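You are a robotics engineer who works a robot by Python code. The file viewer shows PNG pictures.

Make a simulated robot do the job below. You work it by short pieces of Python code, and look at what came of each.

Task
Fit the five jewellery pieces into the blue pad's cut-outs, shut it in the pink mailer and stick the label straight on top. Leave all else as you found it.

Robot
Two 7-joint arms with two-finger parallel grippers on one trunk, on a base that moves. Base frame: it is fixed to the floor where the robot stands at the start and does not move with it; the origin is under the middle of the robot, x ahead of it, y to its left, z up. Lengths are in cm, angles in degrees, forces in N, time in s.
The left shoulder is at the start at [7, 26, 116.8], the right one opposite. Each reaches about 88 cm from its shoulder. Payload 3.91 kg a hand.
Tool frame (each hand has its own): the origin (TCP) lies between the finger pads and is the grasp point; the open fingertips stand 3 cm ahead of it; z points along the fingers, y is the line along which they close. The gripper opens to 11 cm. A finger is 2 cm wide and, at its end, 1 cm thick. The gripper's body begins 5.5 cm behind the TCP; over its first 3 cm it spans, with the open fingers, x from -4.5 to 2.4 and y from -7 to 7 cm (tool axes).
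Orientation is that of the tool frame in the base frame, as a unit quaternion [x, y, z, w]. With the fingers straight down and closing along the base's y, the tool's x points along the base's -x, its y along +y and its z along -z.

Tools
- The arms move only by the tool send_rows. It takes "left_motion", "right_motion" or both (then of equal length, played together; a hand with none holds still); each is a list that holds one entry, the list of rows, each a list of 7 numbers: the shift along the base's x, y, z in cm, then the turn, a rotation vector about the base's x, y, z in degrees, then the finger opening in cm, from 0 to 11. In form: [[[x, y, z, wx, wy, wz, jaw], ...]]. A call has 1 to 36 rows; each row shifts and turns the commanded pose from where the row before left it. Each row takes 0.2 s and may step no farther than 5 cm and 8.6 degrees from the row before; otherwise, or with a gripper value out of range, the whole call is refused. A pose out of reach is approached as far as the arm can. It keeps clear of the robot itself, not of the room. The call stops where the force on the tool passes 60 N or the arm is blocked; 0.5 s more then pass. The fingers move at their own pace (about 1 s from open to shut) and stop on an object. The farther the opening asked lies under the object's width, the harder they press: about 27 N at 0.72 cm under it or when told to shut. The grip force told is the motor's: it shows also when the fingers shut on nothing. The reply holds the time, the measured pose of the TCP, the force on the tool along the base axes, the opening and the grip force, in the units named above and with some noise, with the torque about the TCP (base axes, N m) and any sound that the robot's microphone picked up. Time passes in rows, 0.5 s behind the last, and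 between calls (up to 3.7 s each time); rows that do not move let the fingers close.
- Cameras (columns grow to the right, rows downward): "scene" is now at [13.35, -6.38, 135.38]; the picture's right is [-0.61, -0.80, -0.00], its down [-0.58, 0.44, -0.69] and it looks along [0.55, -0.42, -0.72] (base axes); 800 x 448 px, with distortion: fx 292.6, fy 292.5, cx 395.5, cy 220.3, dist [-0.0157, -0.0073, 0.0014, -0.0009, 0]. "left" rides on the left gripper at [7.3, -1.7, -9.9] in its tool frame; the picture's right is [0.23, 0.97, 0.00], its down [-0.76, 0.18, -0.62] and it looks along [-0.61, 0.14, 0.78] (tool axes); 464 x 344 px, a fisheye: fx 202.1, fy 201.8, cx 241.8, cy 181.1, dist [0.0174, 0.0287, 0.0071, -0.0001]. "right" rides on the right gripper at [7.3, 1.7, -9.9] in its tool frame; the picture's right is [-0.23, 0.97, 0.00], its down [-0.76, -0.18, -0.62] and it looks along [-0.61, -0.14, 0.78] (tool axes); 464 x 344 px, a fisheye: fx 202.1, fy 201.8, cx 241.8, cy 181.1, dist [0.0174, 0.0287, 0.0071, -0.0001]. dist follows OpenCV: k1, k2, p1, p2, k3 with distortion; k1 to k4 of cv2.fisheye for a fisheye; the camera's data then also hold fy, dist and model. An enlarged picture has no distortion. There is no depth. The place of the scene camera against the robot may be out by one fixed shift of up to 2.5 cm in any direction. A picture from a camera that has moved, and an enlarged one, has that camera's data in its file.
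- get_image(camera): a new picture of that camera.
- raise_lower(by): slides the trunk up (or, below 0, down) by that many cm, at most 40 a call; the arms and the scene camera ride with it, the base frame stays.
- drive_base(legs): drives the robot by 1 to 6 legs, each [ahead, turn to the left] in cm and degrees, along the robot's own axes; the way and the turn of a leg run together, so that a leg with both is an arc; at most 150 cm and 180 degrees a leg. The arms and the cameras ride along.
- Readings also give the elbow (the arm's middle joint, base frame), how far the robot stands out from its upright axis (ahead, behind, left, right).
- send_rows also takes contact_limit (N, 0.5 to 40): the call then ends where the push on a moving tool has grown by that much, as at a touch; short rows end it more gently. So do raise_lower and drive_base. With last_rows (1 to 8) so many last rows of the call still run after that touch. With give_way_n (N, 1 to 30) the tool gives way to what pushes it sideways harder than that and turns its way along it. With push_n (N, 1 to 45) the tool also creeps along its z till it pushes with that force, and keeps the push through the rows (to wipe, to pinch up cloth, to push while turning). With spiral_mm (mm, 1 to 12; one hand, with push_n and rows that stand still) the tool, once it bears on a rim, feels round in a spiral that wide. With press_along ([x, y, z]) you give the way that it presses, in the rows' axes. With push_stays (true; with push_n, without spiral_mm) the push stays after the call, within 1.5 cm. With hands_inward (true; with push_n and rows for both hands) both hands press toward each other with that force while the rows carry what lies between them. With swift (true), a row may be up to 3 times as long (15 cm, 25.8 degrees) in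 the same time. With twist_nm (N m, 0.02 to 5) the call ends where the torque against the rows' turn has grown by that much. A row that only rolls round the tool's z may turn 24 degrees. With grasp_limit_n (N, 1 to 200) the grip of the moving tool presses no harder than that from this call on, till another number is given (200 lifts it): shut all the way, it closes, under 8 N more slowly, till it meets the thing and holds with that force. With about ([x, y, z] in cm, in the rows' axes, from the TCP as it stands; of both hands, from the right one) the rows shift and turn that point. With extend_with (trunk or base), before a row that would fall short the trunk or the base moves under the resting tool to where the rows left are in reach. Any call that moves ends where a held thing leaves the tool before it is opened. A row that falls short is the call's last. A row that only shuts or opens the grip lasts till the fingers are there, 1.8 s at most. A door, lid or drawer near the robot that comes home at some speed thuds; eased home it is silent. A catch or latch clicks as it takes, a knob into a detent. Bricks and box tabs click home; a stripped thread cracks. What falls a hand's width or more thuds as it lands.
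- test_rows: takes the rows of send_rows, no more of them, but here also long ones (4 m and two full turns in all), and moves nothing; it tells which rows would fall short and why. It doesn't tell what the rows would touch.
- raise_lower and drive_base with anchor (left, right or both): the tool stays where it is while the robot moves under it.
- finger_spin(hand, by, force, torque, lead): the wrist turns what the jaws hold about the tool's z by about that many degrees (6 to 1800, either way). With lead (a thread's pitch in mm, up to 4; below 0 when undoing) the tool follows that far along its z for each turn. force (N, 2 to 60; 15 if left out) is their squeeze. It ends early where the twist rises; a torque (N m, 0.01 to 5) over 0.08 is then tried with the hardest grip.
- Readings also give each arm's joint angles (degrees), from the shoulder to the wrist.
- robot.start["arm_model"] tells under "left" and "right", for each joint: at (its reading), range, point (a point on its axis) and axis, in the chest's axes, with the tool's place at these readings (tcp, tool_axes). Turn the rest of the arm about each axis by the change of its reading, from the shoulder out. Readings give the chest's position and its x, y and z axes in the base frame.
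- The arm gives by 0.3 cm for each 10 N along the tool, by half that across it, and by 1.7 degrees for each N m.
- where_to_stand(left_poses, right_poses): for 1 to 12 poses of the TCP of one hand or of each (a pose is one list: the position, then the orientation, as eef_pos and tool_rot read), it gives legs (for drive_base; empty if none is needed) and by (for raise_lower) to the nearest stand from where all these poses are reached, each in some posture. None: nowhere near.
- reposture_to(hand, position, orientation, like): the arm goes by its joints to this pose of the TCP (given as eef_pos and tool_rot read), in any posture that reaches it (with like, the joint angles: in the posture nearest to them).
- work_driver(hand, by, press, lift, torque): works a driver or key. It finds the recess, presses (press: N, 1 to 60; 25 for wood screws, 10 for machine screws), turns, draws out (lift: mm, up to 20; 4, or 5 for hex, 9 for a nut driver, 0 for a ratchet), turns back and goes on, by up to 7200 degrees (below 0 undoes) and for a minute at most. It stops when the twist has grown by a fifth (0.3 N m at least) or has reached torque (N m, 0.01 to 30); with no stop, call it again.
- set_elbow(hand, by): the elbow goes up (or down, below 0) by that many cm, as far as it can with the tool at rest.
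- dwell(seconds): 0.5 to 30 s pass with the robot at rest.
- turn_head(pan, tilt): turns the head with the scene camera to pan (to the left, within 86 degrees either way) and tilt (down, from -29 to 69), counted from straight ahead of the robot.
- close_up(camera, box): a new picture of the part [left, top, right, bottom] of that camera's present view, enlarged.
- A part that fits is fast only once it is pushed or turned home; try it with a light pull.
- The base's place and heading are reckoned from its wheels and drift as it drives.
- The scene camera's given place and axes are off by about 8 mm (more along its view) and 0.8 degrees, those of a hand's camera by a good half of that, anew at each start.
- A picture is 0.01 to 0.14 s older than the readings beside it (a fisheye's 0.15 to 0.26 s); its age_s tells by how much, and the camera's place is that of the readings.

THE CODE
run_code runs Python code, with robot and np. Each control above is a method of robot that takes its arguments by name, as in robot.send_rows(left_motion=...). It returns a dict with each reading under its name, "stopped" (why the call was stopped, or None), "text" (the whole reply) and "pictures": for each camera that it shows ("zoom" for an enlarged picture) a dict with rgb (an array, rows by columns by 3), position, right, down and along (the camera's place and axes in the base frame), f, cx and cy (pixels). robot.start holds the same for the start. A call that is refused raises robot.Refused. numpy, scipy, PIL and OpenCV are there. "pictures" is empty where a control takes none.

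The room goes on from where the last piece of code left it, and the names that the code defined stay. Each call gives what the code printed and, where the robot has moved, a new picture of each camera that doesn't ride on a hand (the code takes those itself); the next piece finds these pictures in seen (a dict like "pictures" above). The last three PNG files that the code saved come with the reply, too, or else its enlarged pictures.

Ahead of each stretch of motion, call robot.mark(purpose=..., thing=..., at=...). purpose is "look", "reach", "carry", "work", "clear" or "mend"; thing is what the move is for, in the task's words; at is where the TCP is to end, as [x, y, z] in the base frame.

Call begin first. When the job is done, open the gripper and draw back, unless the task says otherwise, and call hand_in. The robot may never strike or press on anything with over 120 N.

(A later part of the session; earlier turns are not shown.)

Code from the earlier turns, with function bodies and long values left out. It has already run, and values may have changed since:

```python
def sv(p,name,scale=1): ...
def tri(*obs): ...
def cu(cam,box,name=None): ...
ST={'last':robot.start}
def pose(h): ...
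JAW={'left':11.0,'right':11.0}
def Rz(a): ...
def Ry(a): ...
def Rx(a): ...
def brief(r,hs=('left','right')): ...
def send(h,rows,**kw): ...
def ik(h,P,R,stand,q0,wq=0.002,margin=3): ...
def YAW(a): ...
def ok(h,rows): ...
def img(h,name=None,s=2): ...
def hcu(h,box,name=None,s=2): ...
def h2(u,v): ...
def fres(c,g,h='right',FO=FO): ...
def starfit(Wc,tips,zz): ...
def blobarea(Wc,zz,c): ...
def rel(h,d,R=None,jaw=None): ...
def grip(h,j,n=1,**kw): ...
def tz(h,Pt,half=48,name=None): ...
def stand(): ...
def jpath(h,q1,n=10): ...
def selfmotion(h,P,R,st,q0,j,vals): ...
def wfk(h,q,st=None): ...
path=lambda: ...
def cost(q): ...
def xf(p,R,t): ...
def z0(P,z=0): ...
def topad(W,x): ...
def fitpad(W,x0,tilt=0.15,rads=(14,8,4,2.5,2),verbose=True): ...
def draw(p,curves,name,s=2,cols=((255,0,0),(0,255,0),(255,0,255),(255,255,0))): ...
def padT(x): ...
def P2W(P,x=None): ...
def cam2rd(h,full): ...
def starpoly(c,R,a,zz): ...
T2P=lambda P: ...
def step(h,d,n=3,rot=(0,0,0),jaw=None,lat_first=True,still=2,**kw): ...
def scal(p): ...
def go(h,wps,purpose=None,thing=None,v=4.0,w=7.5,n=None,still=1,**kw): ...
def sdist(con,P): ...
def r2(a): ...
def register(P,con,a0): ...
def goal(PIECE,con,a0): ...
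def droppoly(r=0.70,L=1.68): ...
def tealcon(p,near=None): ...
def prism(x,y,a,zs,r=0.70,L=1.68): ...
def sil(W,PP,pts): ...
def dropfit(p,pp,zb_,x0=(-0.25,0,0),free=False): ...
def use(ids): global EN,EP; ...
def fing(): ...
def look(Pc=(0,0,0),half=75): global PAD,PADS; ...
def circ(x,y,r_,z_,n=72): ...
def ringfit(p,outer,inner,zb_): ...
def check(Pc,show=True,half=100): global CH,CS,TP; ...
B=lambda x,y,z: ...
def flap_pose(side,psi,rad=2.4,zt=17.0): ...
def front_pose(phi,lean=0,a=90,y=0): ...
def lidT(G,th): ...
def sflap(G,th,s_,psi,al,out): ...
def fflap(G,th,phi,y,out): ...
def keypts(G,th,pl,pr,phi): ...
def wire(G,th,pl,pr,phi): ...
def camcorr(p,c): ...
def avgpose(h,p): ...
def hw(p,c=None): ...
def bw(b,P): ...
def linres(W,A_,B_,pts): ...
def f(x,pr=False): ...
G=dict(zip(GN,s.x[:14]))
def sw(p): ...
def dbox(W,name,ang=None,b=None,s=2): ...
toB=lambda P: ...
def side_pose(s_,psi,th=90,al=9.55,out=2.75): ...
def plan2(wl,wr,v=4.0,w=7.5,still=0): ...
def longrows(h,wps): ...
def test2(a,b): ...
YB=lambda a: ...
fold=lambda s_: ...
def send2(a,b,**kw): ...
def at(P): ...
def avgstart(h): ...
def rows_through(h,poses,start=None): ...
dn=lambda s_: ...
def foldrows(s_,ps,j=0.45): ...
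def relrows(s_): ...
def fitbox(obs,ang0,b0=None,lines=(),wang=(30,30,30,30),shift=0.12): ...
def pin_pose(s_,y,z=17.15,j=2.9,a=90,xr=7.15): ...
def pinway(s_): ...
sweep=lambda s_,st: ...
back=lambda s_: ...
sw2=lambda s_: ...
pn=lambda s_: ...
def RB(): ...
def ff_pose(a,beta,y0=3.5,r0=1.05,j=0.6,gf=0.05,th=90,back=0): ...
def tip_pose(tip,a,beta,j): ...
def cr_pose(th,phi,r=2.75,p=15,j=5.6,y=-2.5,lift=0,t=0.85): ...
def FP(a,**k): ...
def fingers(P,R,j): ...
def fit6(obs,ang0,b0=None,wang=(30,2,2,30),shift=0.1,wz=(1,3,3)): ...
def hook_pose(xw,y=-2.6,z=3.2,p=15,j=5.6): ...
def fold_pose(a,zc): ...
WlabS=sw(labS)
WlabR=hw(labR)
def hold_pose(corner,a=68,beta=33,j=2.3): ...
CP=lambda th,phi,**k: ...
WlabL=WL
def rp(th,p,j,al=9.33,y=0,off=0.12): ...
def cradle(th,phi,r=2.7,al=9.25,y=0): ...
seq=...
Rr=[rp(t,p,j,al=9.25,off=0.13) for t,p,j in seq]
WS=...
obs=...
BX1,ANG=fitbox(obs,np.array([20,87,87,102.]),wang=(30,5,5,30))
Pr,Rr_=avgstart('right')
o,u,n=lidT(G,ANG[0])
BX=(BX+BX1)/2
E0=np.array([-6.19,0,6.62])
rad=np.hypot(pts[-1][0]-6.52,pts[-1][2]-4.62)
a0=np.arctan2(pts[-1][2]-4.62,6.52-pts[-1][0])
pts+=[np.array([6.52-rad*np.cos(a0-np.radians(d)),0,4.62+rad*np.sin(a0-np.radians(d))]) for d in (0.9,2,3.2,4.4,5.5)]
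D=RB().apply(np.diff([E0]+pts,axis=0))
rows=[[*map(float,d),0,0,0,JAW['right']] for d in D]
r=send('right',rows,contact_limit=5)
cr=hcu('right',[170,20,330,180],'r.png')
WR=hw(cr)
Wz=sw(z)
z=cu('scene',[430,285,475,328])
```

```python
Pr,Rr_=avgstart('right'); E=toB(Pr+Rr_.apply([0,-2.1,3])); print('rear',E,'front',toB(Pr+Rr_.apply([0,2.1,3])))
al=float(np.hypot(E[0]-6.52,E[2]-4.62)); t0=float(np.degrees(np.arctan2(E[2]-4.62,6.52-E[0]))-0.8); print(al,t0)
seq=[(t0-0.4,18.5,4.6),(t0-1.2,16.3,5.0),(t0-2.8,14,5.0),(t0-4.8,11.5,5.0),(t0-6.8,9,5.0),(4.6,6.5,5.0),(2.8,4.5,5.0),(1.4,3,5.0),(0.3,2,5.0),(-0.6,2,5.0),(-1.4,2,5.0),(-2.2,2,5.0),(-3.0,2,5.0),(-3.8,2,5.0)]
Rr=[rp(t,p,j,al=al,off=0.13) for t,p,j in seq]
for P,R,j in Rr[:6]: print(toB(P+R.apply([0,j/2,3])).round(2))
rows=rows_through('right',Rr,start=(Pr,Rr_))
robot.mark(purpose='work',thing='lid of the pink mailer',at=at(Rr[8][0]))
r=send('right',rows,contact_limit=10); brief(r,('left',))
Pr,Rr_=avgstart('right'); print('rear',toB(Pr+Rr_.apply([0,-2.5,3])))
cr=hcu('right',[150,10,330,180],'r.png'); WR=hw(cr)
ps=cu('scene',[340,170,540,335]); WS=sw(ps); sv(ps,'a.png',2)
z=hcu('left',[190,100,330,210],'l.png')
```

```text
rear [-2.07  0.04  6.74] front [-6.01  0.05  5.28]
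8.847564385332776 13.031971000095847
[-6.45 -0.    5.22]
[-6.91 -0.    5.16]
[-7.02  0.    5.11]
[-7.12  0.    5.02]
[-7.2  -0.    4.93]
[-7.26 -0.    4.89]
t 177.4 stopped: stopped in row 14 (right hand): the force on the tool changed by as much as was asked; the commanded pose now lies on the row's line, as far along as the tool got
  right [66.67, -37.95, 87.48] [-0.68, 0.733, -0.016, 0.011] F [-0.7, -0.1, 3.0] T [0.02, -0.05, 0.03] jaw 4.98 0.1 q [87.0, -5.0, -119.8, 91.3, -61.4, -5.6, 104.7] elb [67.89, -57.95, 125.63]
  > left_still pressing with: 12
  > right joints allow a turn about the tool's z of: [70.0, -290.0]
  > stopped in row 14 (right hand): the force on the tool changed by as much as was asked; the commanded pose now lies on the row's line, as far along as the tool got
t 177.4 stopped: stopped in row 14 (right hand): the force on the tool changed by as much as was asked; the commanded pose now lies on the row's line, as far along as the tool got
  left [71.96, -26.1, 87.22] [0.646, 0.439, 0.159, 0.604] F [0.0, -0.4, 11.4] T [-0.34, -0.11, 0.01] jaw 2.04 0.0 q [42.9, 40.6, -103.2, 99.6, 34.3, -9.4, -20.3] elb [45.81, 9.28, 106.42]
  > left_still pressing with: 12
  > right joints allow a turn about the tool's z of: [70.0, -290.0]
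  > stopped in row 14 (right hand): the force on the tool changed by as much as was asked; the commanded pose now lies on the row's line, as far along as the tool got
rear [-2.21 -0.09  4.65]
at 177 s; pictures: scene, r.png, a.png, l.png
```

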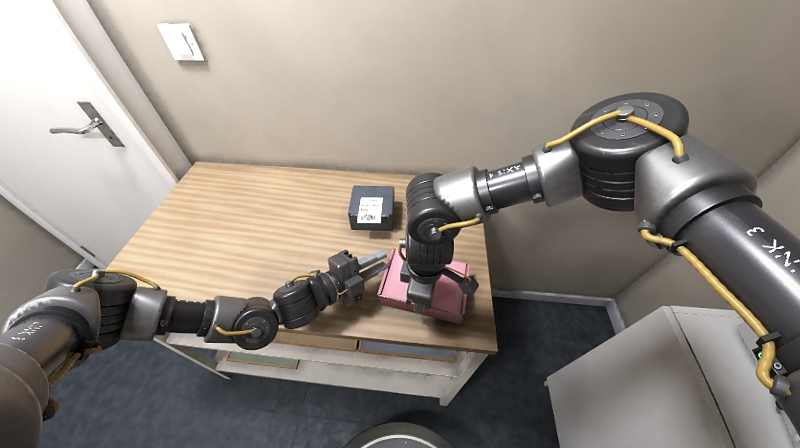

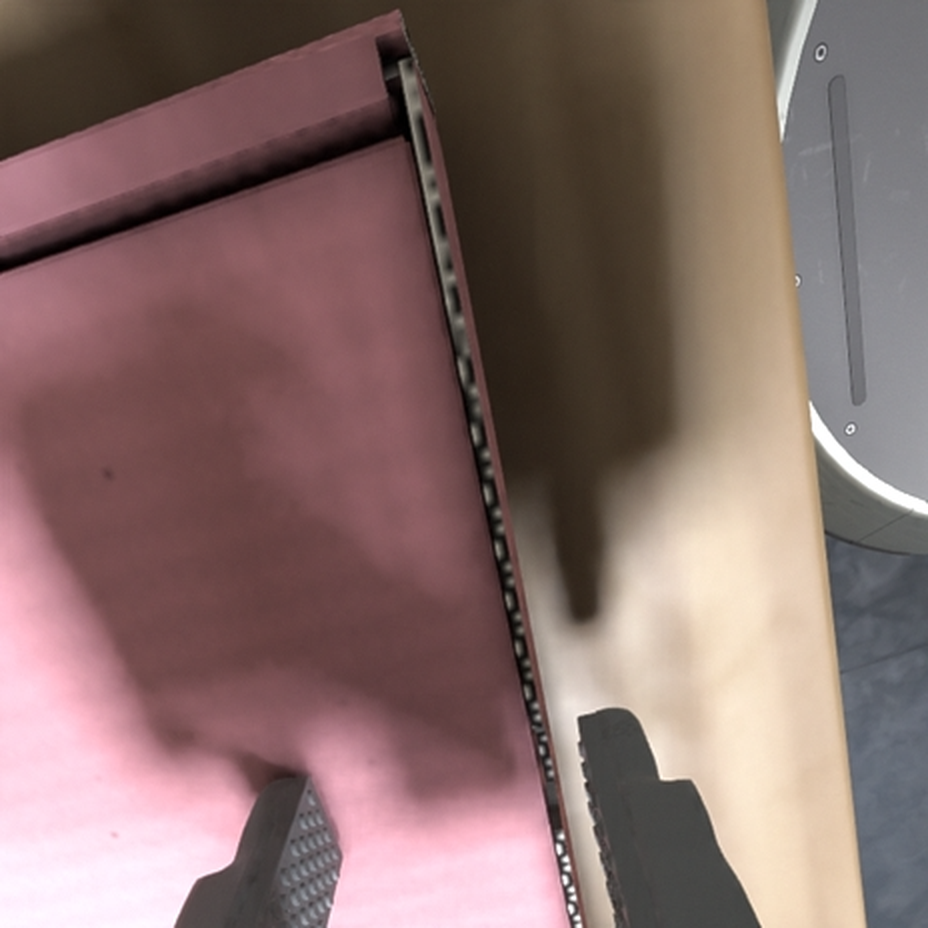

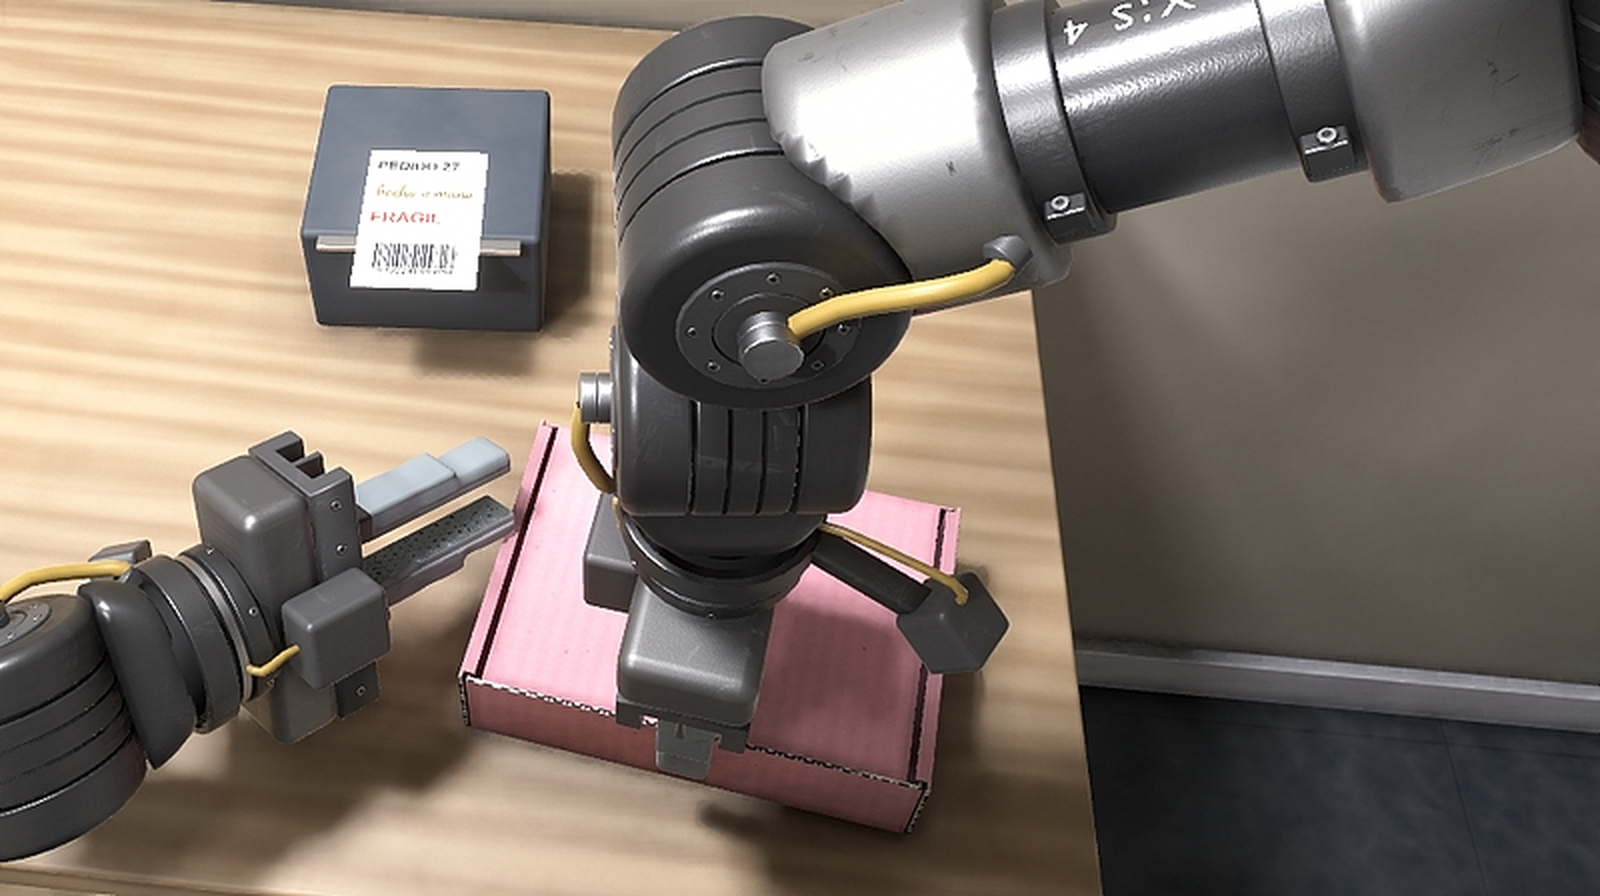

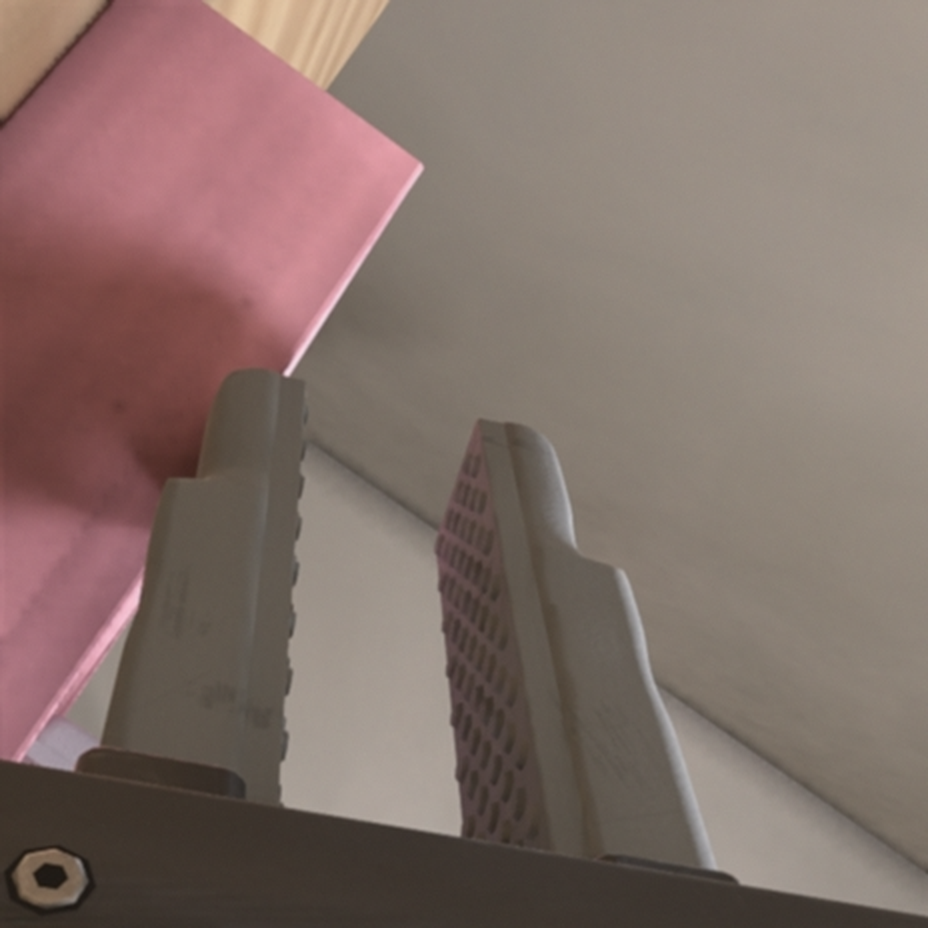

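```python
robot.mark(purpose='clear',thing='lid of the pink mailer',at=at(Pr+[0,0,1.1]))
r=send('right',[[0,0,0.3,0,0,0,5.0],[0,0,0.4,0,0,0,5.0],[0,0,0.4,0,0,0,5.0]])
cr=hcu('right',[150,10,330,180],'r.png'); WR=hw(cr)
ps=cu('scene',[340,170,540,335]); WS=sw(ps); sv(ps,'a.png',2)
z=hcu('left',[250,20,370,160],'l.png'); WlabL2=hw(z)
cS=dict(fl=(602,289),fr=(975,299),nr=(934,736),nl=(532,723),bar_r0=(1076,577),bar_r1=(1077,612)); cR=dict(fl=(336,765),fr=(134,494),nr=(679,388),nl=(855,696),bar_r0=(405,318),bar_r1=(450,310))
LAB={}
for k in cS:
    t=tri((WlabS,*h2(*cS[k])),(WlabR,*h2(*cR[k]))); print(k,t); LAB[k]=np.array(t[0] if isinstance(t,tuple) else t)
```

```text
t 179.0 stopped: None
  right [66.75, -37.64, 88.57] [-0.68, 0.733, -0.014, 0.01] F [-0.4, 0.7, -0.7] T [0.02, -0.01, -0.01] jaw 4.99 0.0 q [88.1, -4.8, -118.8, 92.2, -62.2, -4.8, 105.3] elb [67.78, -57.94, 126.52]
  > left_still pressing with: 12
  > right joints allow a turn about the tool's z of: [70.0, -290.0]
fl (array([ 91.87, -17.75,  87.82]), array([0.11, 0.11]))
fr (array([ 92.73, -23.65,  87.79]), array([0.09, 0.09]))
nr (array([ 83.97, -24.86,  87.51]), array([0.1, 0.1]))
nl (array([ 83.14, -18.93,  87.52]), array([0.11, 0.11]))
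bar_r0 (array([ 87.39, -26.35,  87.54]), array([0.07, 0.07]))
bar_r1 (array([ 86.62, -26.51,  87.64]), array([0.08, 0.08]))
at 179 s; pictures: scene, r.png, a.png, l.png
```

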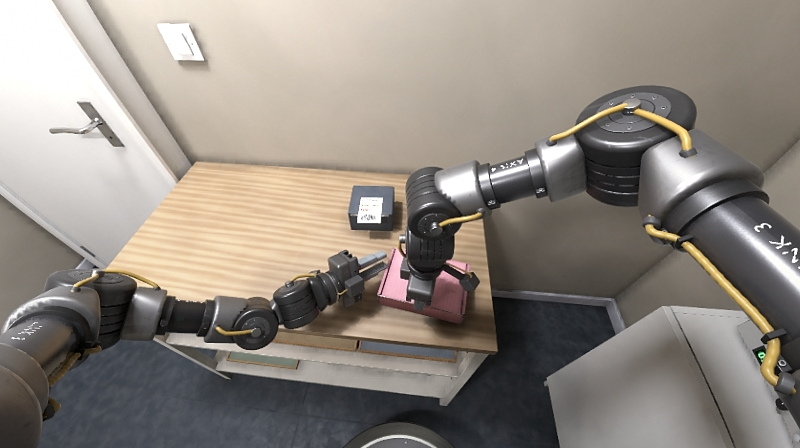

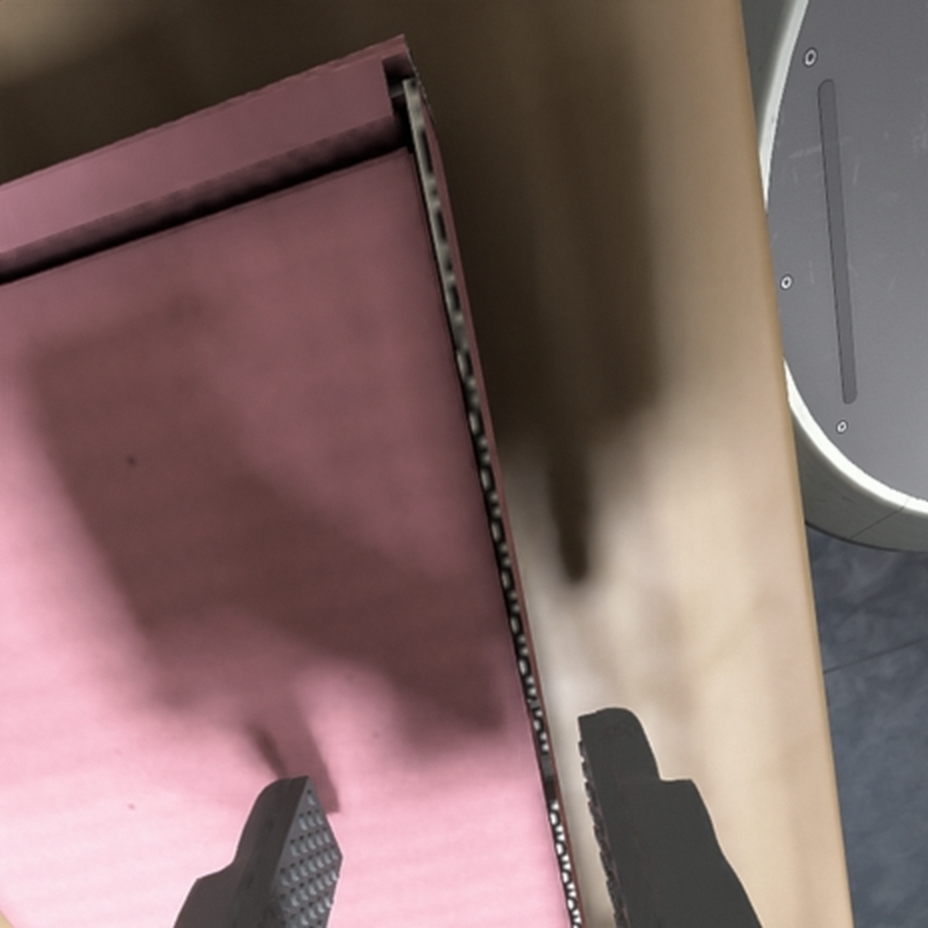

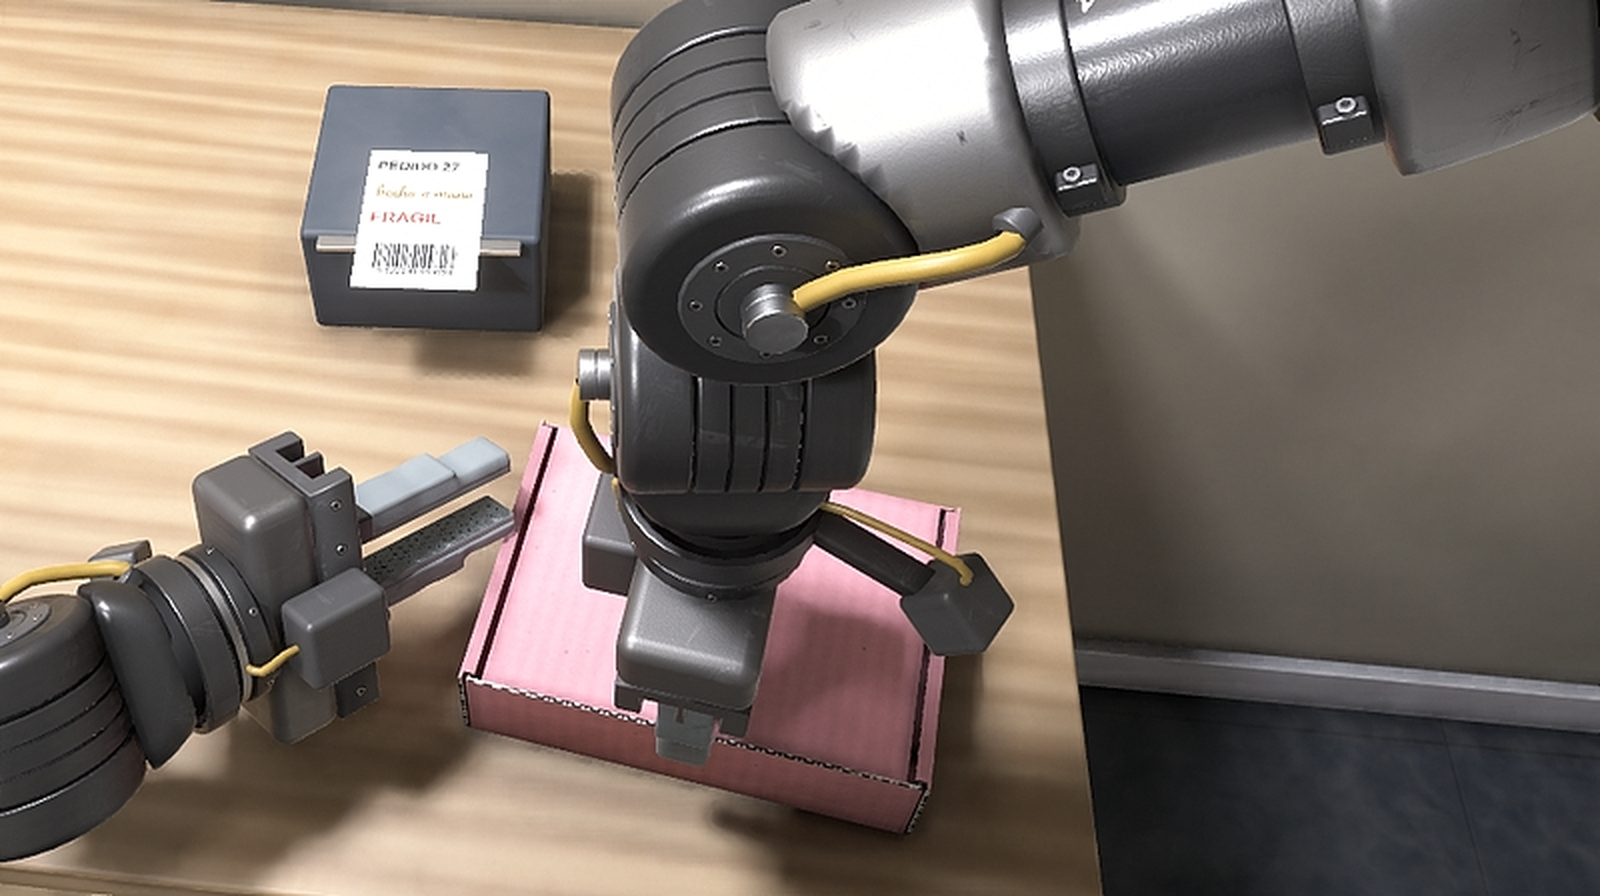

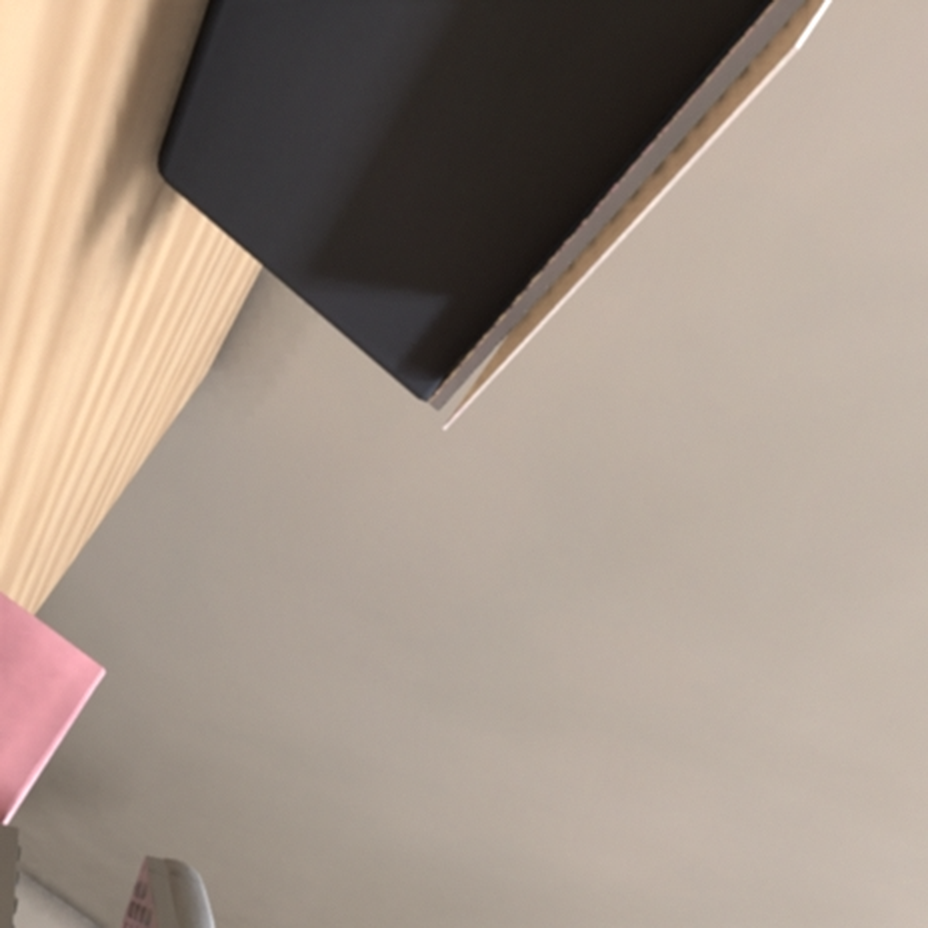

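```python
for k,a_,b_ in (('nr',(266,519),(444,430)),('nl',(368,314),(797,47))):
    print(k,tri((WlabS,*h2(*cS[k])),(WlabL,*h2(*a_))),tri((WlabS,*h2(*cS[k])),(WlabL2,*h2(*b_))))
NE=(LAB['nr']+LAB['nl'])/2; FE=(LAB['fr']+LAB['fl'])/2; LH=np.degrees(np.arctan2(*(FE-NE)[[1,0]])); w_=LAB['nl']+LAB['fl']-LAB['nr']-LAB['fr']; print(NE,FE,LH,np.degrees(np.arctan2(-w_[0],w_[1])))
def lab_pose(x,z,a=75,beta=25,j=3.0,y=0):
    R=Rz(LH)*Ry(-a)*Rx(-beta)*YAW(90); tip=np.array([NE[0],NE[1],0])+Rz(LH).apply([x,y,z]); return tip-3*R.apply([0,0,1]),R,j
def put_pose(x,y,z,a=70,beta=25,j=0,dh=0):
    R=RB()*Rz(dh)*Ry(-a)*Rx(-beta)*YAW(90); return bw(BX,[x,y,z])-3*R.apply([0,0,1]),R,j
st=stand()
for beta in (15,25,32):
    q=np.array(ST['last']['left_joint angles'])
    poses=[lab_pose(-2,88.3,beta=beta),lab_pose(1.45,87.95,beta=beta),lab_pose(1.45,92,a=70,beta=beta),put_pose(-3,0,10,beta=beta),put_pose(-3,0,5.9,beta=beta),put_pose(-8,3,7,beta=beta)]
    for P,R,j in poses:
        q,e,el=ik('left',P,R,st,q); print('  ',P.round(1),q.round(0),round(e,2),el.round(0),[round((P+R.apply(pt))[2]-80,1) for pt in ([2.4,-5.6,-5.5],[9.5,-3.5,-8.5],[5,-6.5,-19])])
    print(beta,robot.test_rows(left_motion=[rows_through('left',poses)])['text'])
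```

```text
nr (array([ 84.36, -24.81,  86.79]), array([0.08, 0.08])) (array([ 83.91, -24.85,  87.5 ]), array([0.07, 0.07]))
nl (array([ 83.55, -18.83,  86.75]), array([0.11, 0.11])) (array([ 83.06, -18.92,  87.49]), array([0.05, 0.05]))
[ 83.56 -21.9   87.51] [ 92.3 -20.7  87.8] 7.782224182944628 8.153835714781225
   [ 78.7 -21.8  89. ] [ 39.  32. -96.  97.  55. -39. -44.] 0.0 [ 47.   4. 103.] [np.float64(4.9), np.float64(7.2), np.float64(7.2)]
   [ 82.1 -21.3  88.7] [ 42.  31. -94.  91.  48. -38. -37.] 0.0 [ 48.   4. 104.] [np.float64(4.5), np.float64(6.8), np.float64(6.8)]
   [ 82.2 -21.3  93. ] [ 46.  35. -91. 101.  38. -47. -33.] 0.0 [ 49.   6. 106.] [np.float64(9.3), np.float64(11.7), np.float64(12.7)]
   [ 65.9 -37.   91. ] [ 26.  19. -95. 113.  68. -43. -78.] 0.0 [42. -4. 96.] [np.float64(7.3), np.float64(9.7), np.float64(10.7)]
   [ 65.9 -37.   86.9] [ 25.  19. -97. 106.  63. -38. -69.] 0.0 [42. -4. 96.] [np.float64(3.2), np.float64(5.6), np.float64(6.6)]
   [ 61.1 -33.6  88. ] [ 20.  24. -98. 116.  70. -35. -78.] 0.0 [38. -1. 95.] [np.float64(4.3), np.float64(6.7), np.float64(7.7)]
15 every row is in reach
   [ 78.8 -21.3  89. ] [ 43.  37. -98.  97.  44. -29. -33.] 0.0 [ 47.   7. 105.] [np.float64(4.6), np.float64(6.6), np.float64(6.6)]
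   [ 82.2 -20.8  88.7] [ 45.  35. -97.  91.  39. -27. -27.] 0.0 [ 48.   6. 106.] [np.float64(4.3), np.float64(6.2), np.float64(6.3)]
   [ 82.3 -20.8  92.9] [ 50.  39. -95. 100.  29. -35. -22.] 0.0 [ 49.   9. 109.] [np.float64(9.0), np.float64(10.9), np.float64(12.0)]
   [ 66.1 -36.5  90.9] [ 33.  26. -99. 115.  52. -39. -58.] 0.0 [ 45.   1. 100.] [np.float64(7.0), np.float64(8.9), np.float64(10.0)]
   [ 66.1 -36.5  86.8] [  31.   26. -101.  107.   50.  -33.  -53.] 0.0 [44.  0. 99.] [np.float64(2.9), np.float64(4.8), np.float64(5.9)]
   [ 61.3 -33.2  87.9] [  26.   31. -102.  116.   56.  -31.  -62.] 0.0 [40.  4. 99.] [np.float64(4.0), np.float64(5.9), np.float64(7.0)]
25 every row is in reach
   [ 78.9 -20.9  89. ] [  45.   40. -100.   95.   39.  -20.  -27.] 0.0 [ 47.   9. 107.] [np.float64(4.4), np.float64(6.1), np.float64(6.2)]
   [ 82.3 -20.5  88.6] [ 47.  37. -99.  89.  35. -18. -22.] 0.0 [ 49.   8. 107.] [np.float64(4.1), np.float64(5.8), np.float64(5.8)]
   [ 82.4 -20.4  92.9] [ 53.  42. -97.  98.  25. -25. -16.] 0.0 [ 49.  10. 111.] [np.float64(8.8), np.float64(10.3), np.float64(11.4)]
   [ 66.3 -36.2  90.9] [  38.   31. -102.  114.   42.  -33.  -46.] 0.0 [ 46.   3. 102.] [np.float64(6.8), np.float64(8.3), np.float64(9.4)]
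   [ 66.3 -36.2  86.8] [  35.   29. -103.  106.   42.  -27.  -44.] 0.0 [ 45.   3. 101.] [np.float64(2.7), np.float64(4.2), np.float64(5.3)]
   [ 61.5 -32.8  87.9] [  31.   35. -105.  116.   47.  -26.  -52.] 0.0 [ 42.   6. 101.] [np.float64(3.8), np.float64(5.3), np.float64(6.4)]
32 every row is in reach
at 179 s; pictures: scene
```

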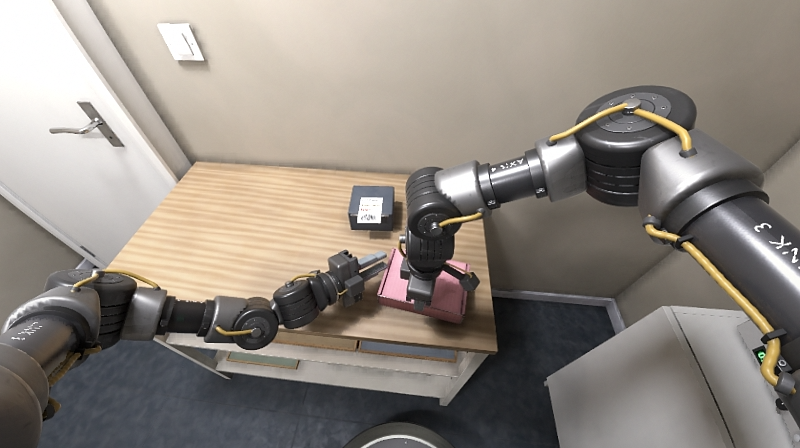

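```python
LH=7.95; BL=20
Pl,Rl=pose('left'); Pr,Rr_=pose('right')
wl=[(Pl+[0.1,0.7,1.0],Rl,2.3),lab_pose(-4,88.1,a=74,beta=BL+2),lab_pose(-1,87.95,beta=BL),lab_pose(1.5,87.9,beta=BL)]
def dn_pose(x,y,z,j=0,p=0): 
    R=RB()*Ry(-p)*YAW(-90); return bw(BX,[x,y,z])-3*R.apply([0,0,1]),R,j
wr=[(Pr+[0.4,-0.4,1.5],Rr_,4.5),dn_pose(3.2,-7,10.5,j=0.3)]
a,b=plan2(wl,wr,v=2.2,w=5)
for r_ in a: print(np.round(r_,2))
if test2(a,b):
    robot.mark(purpose='reach',thing='label',at=at(wl[-1][0]))
    r=send2(a,b)
    z=cu('scene',[345,180,400,240]); Wz=sw(z); sv(z,'a.png',2)
    cl=hcu('left',[190,60,330,200],'l.png'); WL=hw(cl)
    pr=img('right','r.png')
    print(avgstart('left')[0]-wl[-1][0])
```

```text
[0.09 0.64 0.91 0.   0.   0.   2.3 ]
[ 0.79  0.67  0.19  2.07 -0.7   3.8   2.42]
[ 0.83  0.65  0.11  2.19 -0.74  4.01  2.54]
[ 0.83  0.65  0.11  2.19 -0.74  4.01  2.66]
[ 0.83  0.65  0.11  2.19 -0.74  4.01  2.78]
[ 0.83  0.65  0.11  2.19 -0.74  4.01  2.91]
[ 1.1   0.55  0.06  1.78 -0.71  3.39  3.  ]
[ 2.02  0.21 -0.13  0.46 -0.63  1.33  3.  ]
[ 2.02  0.27 -0.06  0.1  -0.14  0.29  3.  ]
[ 0.91  0.13 -0.02  0.    0.    0.    3.  ]
every row is in reach
t 182.6 stopped: None
  left [82.34, -20.9, 88.12] [0.598, 0.524, 0.359, 0.489] F [-0.1, 0.1, -0.9] T [0.01, 0.02, -0.04] jaw 2.93 0.1 q [43.0, 33.1, -95.3, 91.1, 41.8, -33.4, -31.3] elb [48.4, 5.03, 104.71]
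  right [74.18, -45.48, 93.62] [-0.681, 0.732, 0.0, 0.0] F [-0.5, -0.9, -0.2] T [-0.01, 0.01, 0.03] jaw 0.33 0.1 q [94.9, 7.2, -119.0, 91.3, -61.6, 4.3, 92.4] elb [68.96, -65.72, 130.9]
  > left joints allow a turn about the tool's z of: [160.0, -260.0]
  > right joints allow a turn about the tool's z of: [80.0, -270.0]
[ 0.09  0.09 -0.52]
at 183 s; pictures: scene, a.png, l.png, r.png
```

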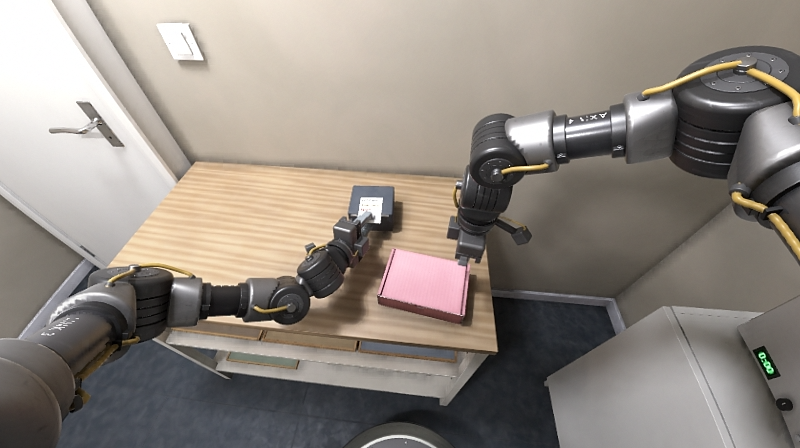

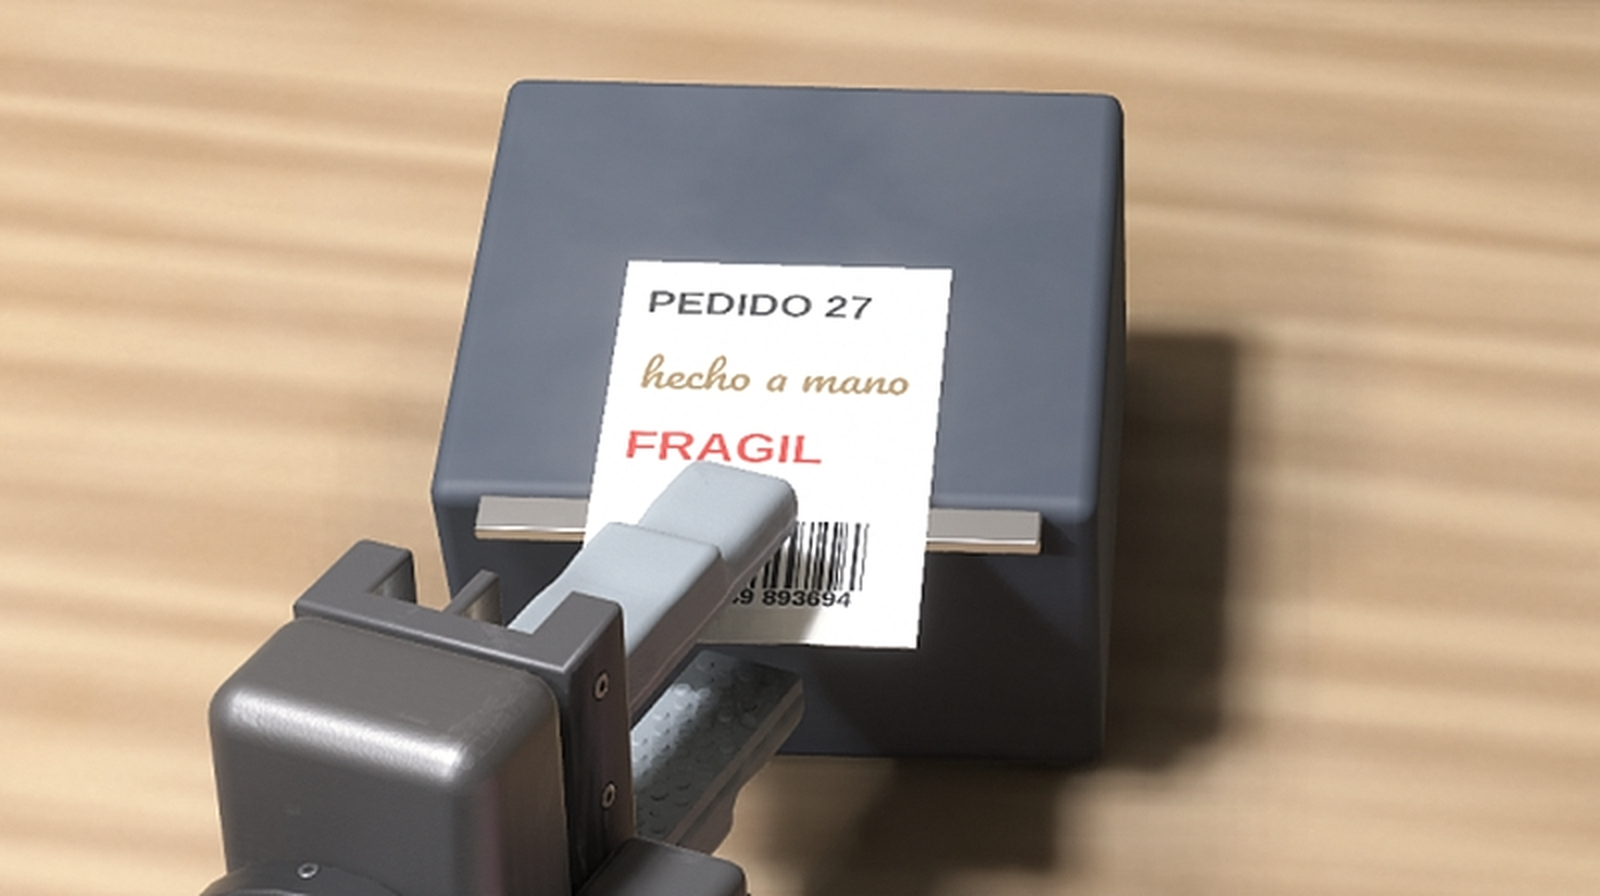

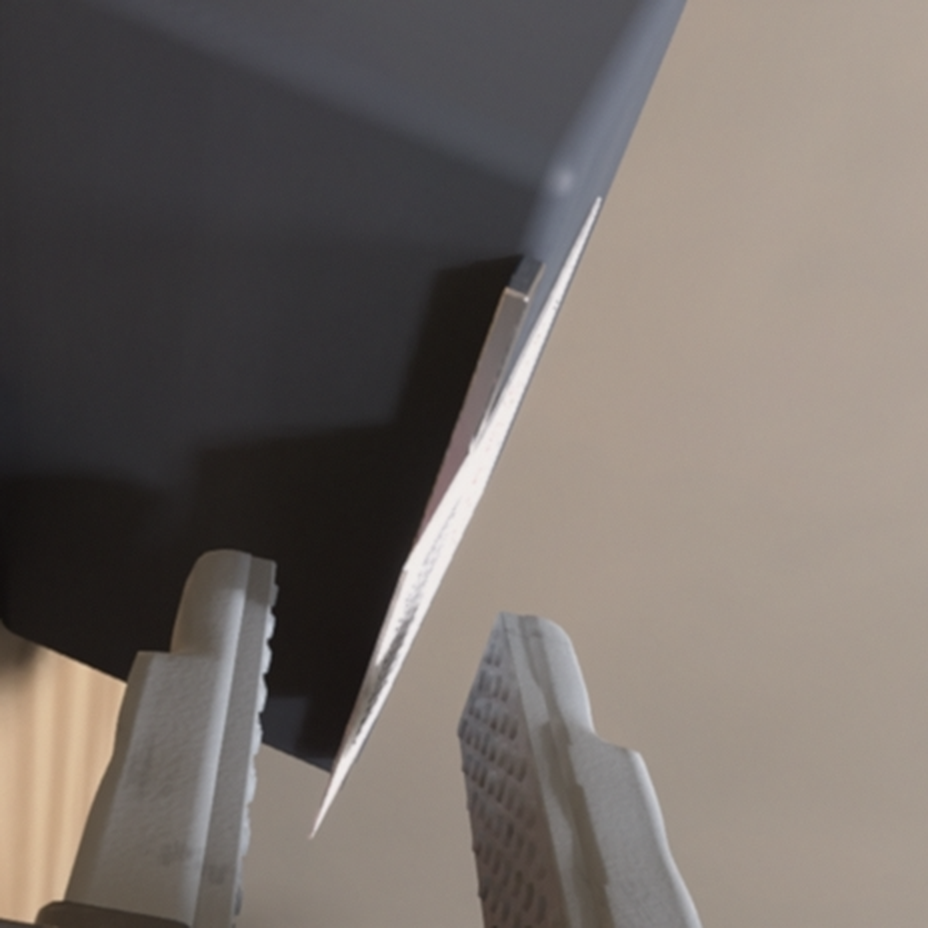

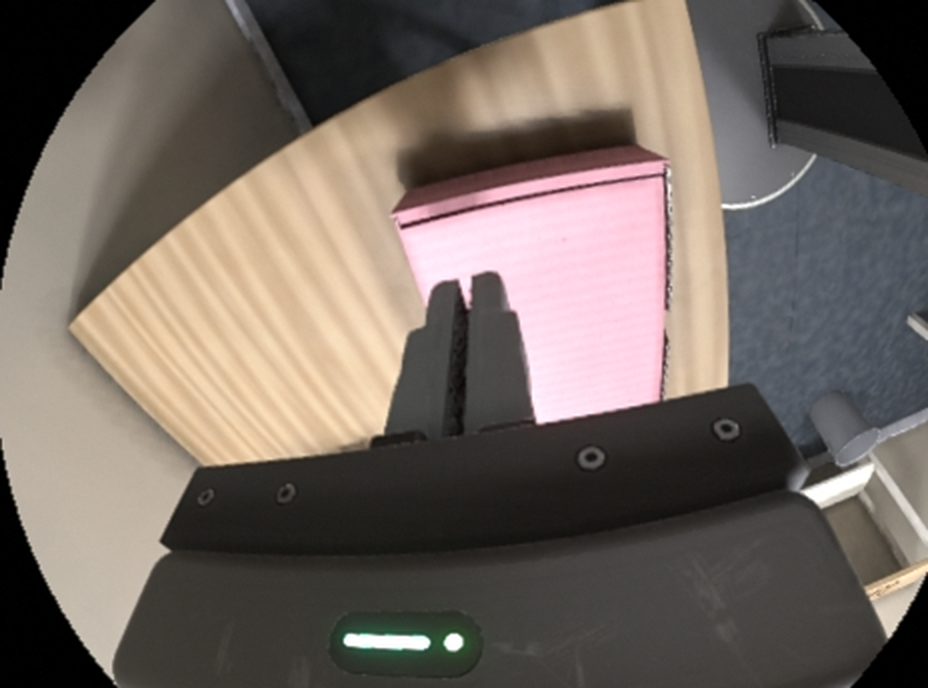

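```python
Pl,Rl=avgstart('left'); P,R,_=lab_pose(1.55,87.92,beta=BL); print((R*Rl.inv()).as_rotvec(degrees=True))
rows=rows_through('left',[((Pl+P)/2,R,2.4),(P,R,1.6),(P,R,0.0),(P,R,0.0)],start=(Pl,Rl))
rows[2]=[0.]*7; rows=rows[:3]
r=send('left',rows)
z=cu('scene',[345,180,400,240]); Wz=sw(z); sv(z,'a.png',2)
cl=hcu('left',[190,60,330,200],'l.png'); WL=hw(cl)
ps=cu('scene',[365,235,485,335]); WS=sw(ps); sv(ps,'s.png',2)
print(avgstart('left')[0]-P)
```

```text
[-0.54 -0.98 -0.21]
t 184.0 stopped: None
  left [82.21, -21.18, 88.66] [0.592, 0.519, 0.364, 0.498] F [-0.6, -0.8, 4.3] T [0.04, -0.17, 0.25] jaw 0.03 26.5 q [42.8, 33.1, -95.2, 91.4, 43.4, -32.6, -32.3] elb [48.38, 4.69, 104.63]
  > left joints allow a turn about the tool's z of: [160.0, -260.0]
[-0.04  0.04  0.03]
at 184 s; pictures: scene, a.png, l.png, s.png
```

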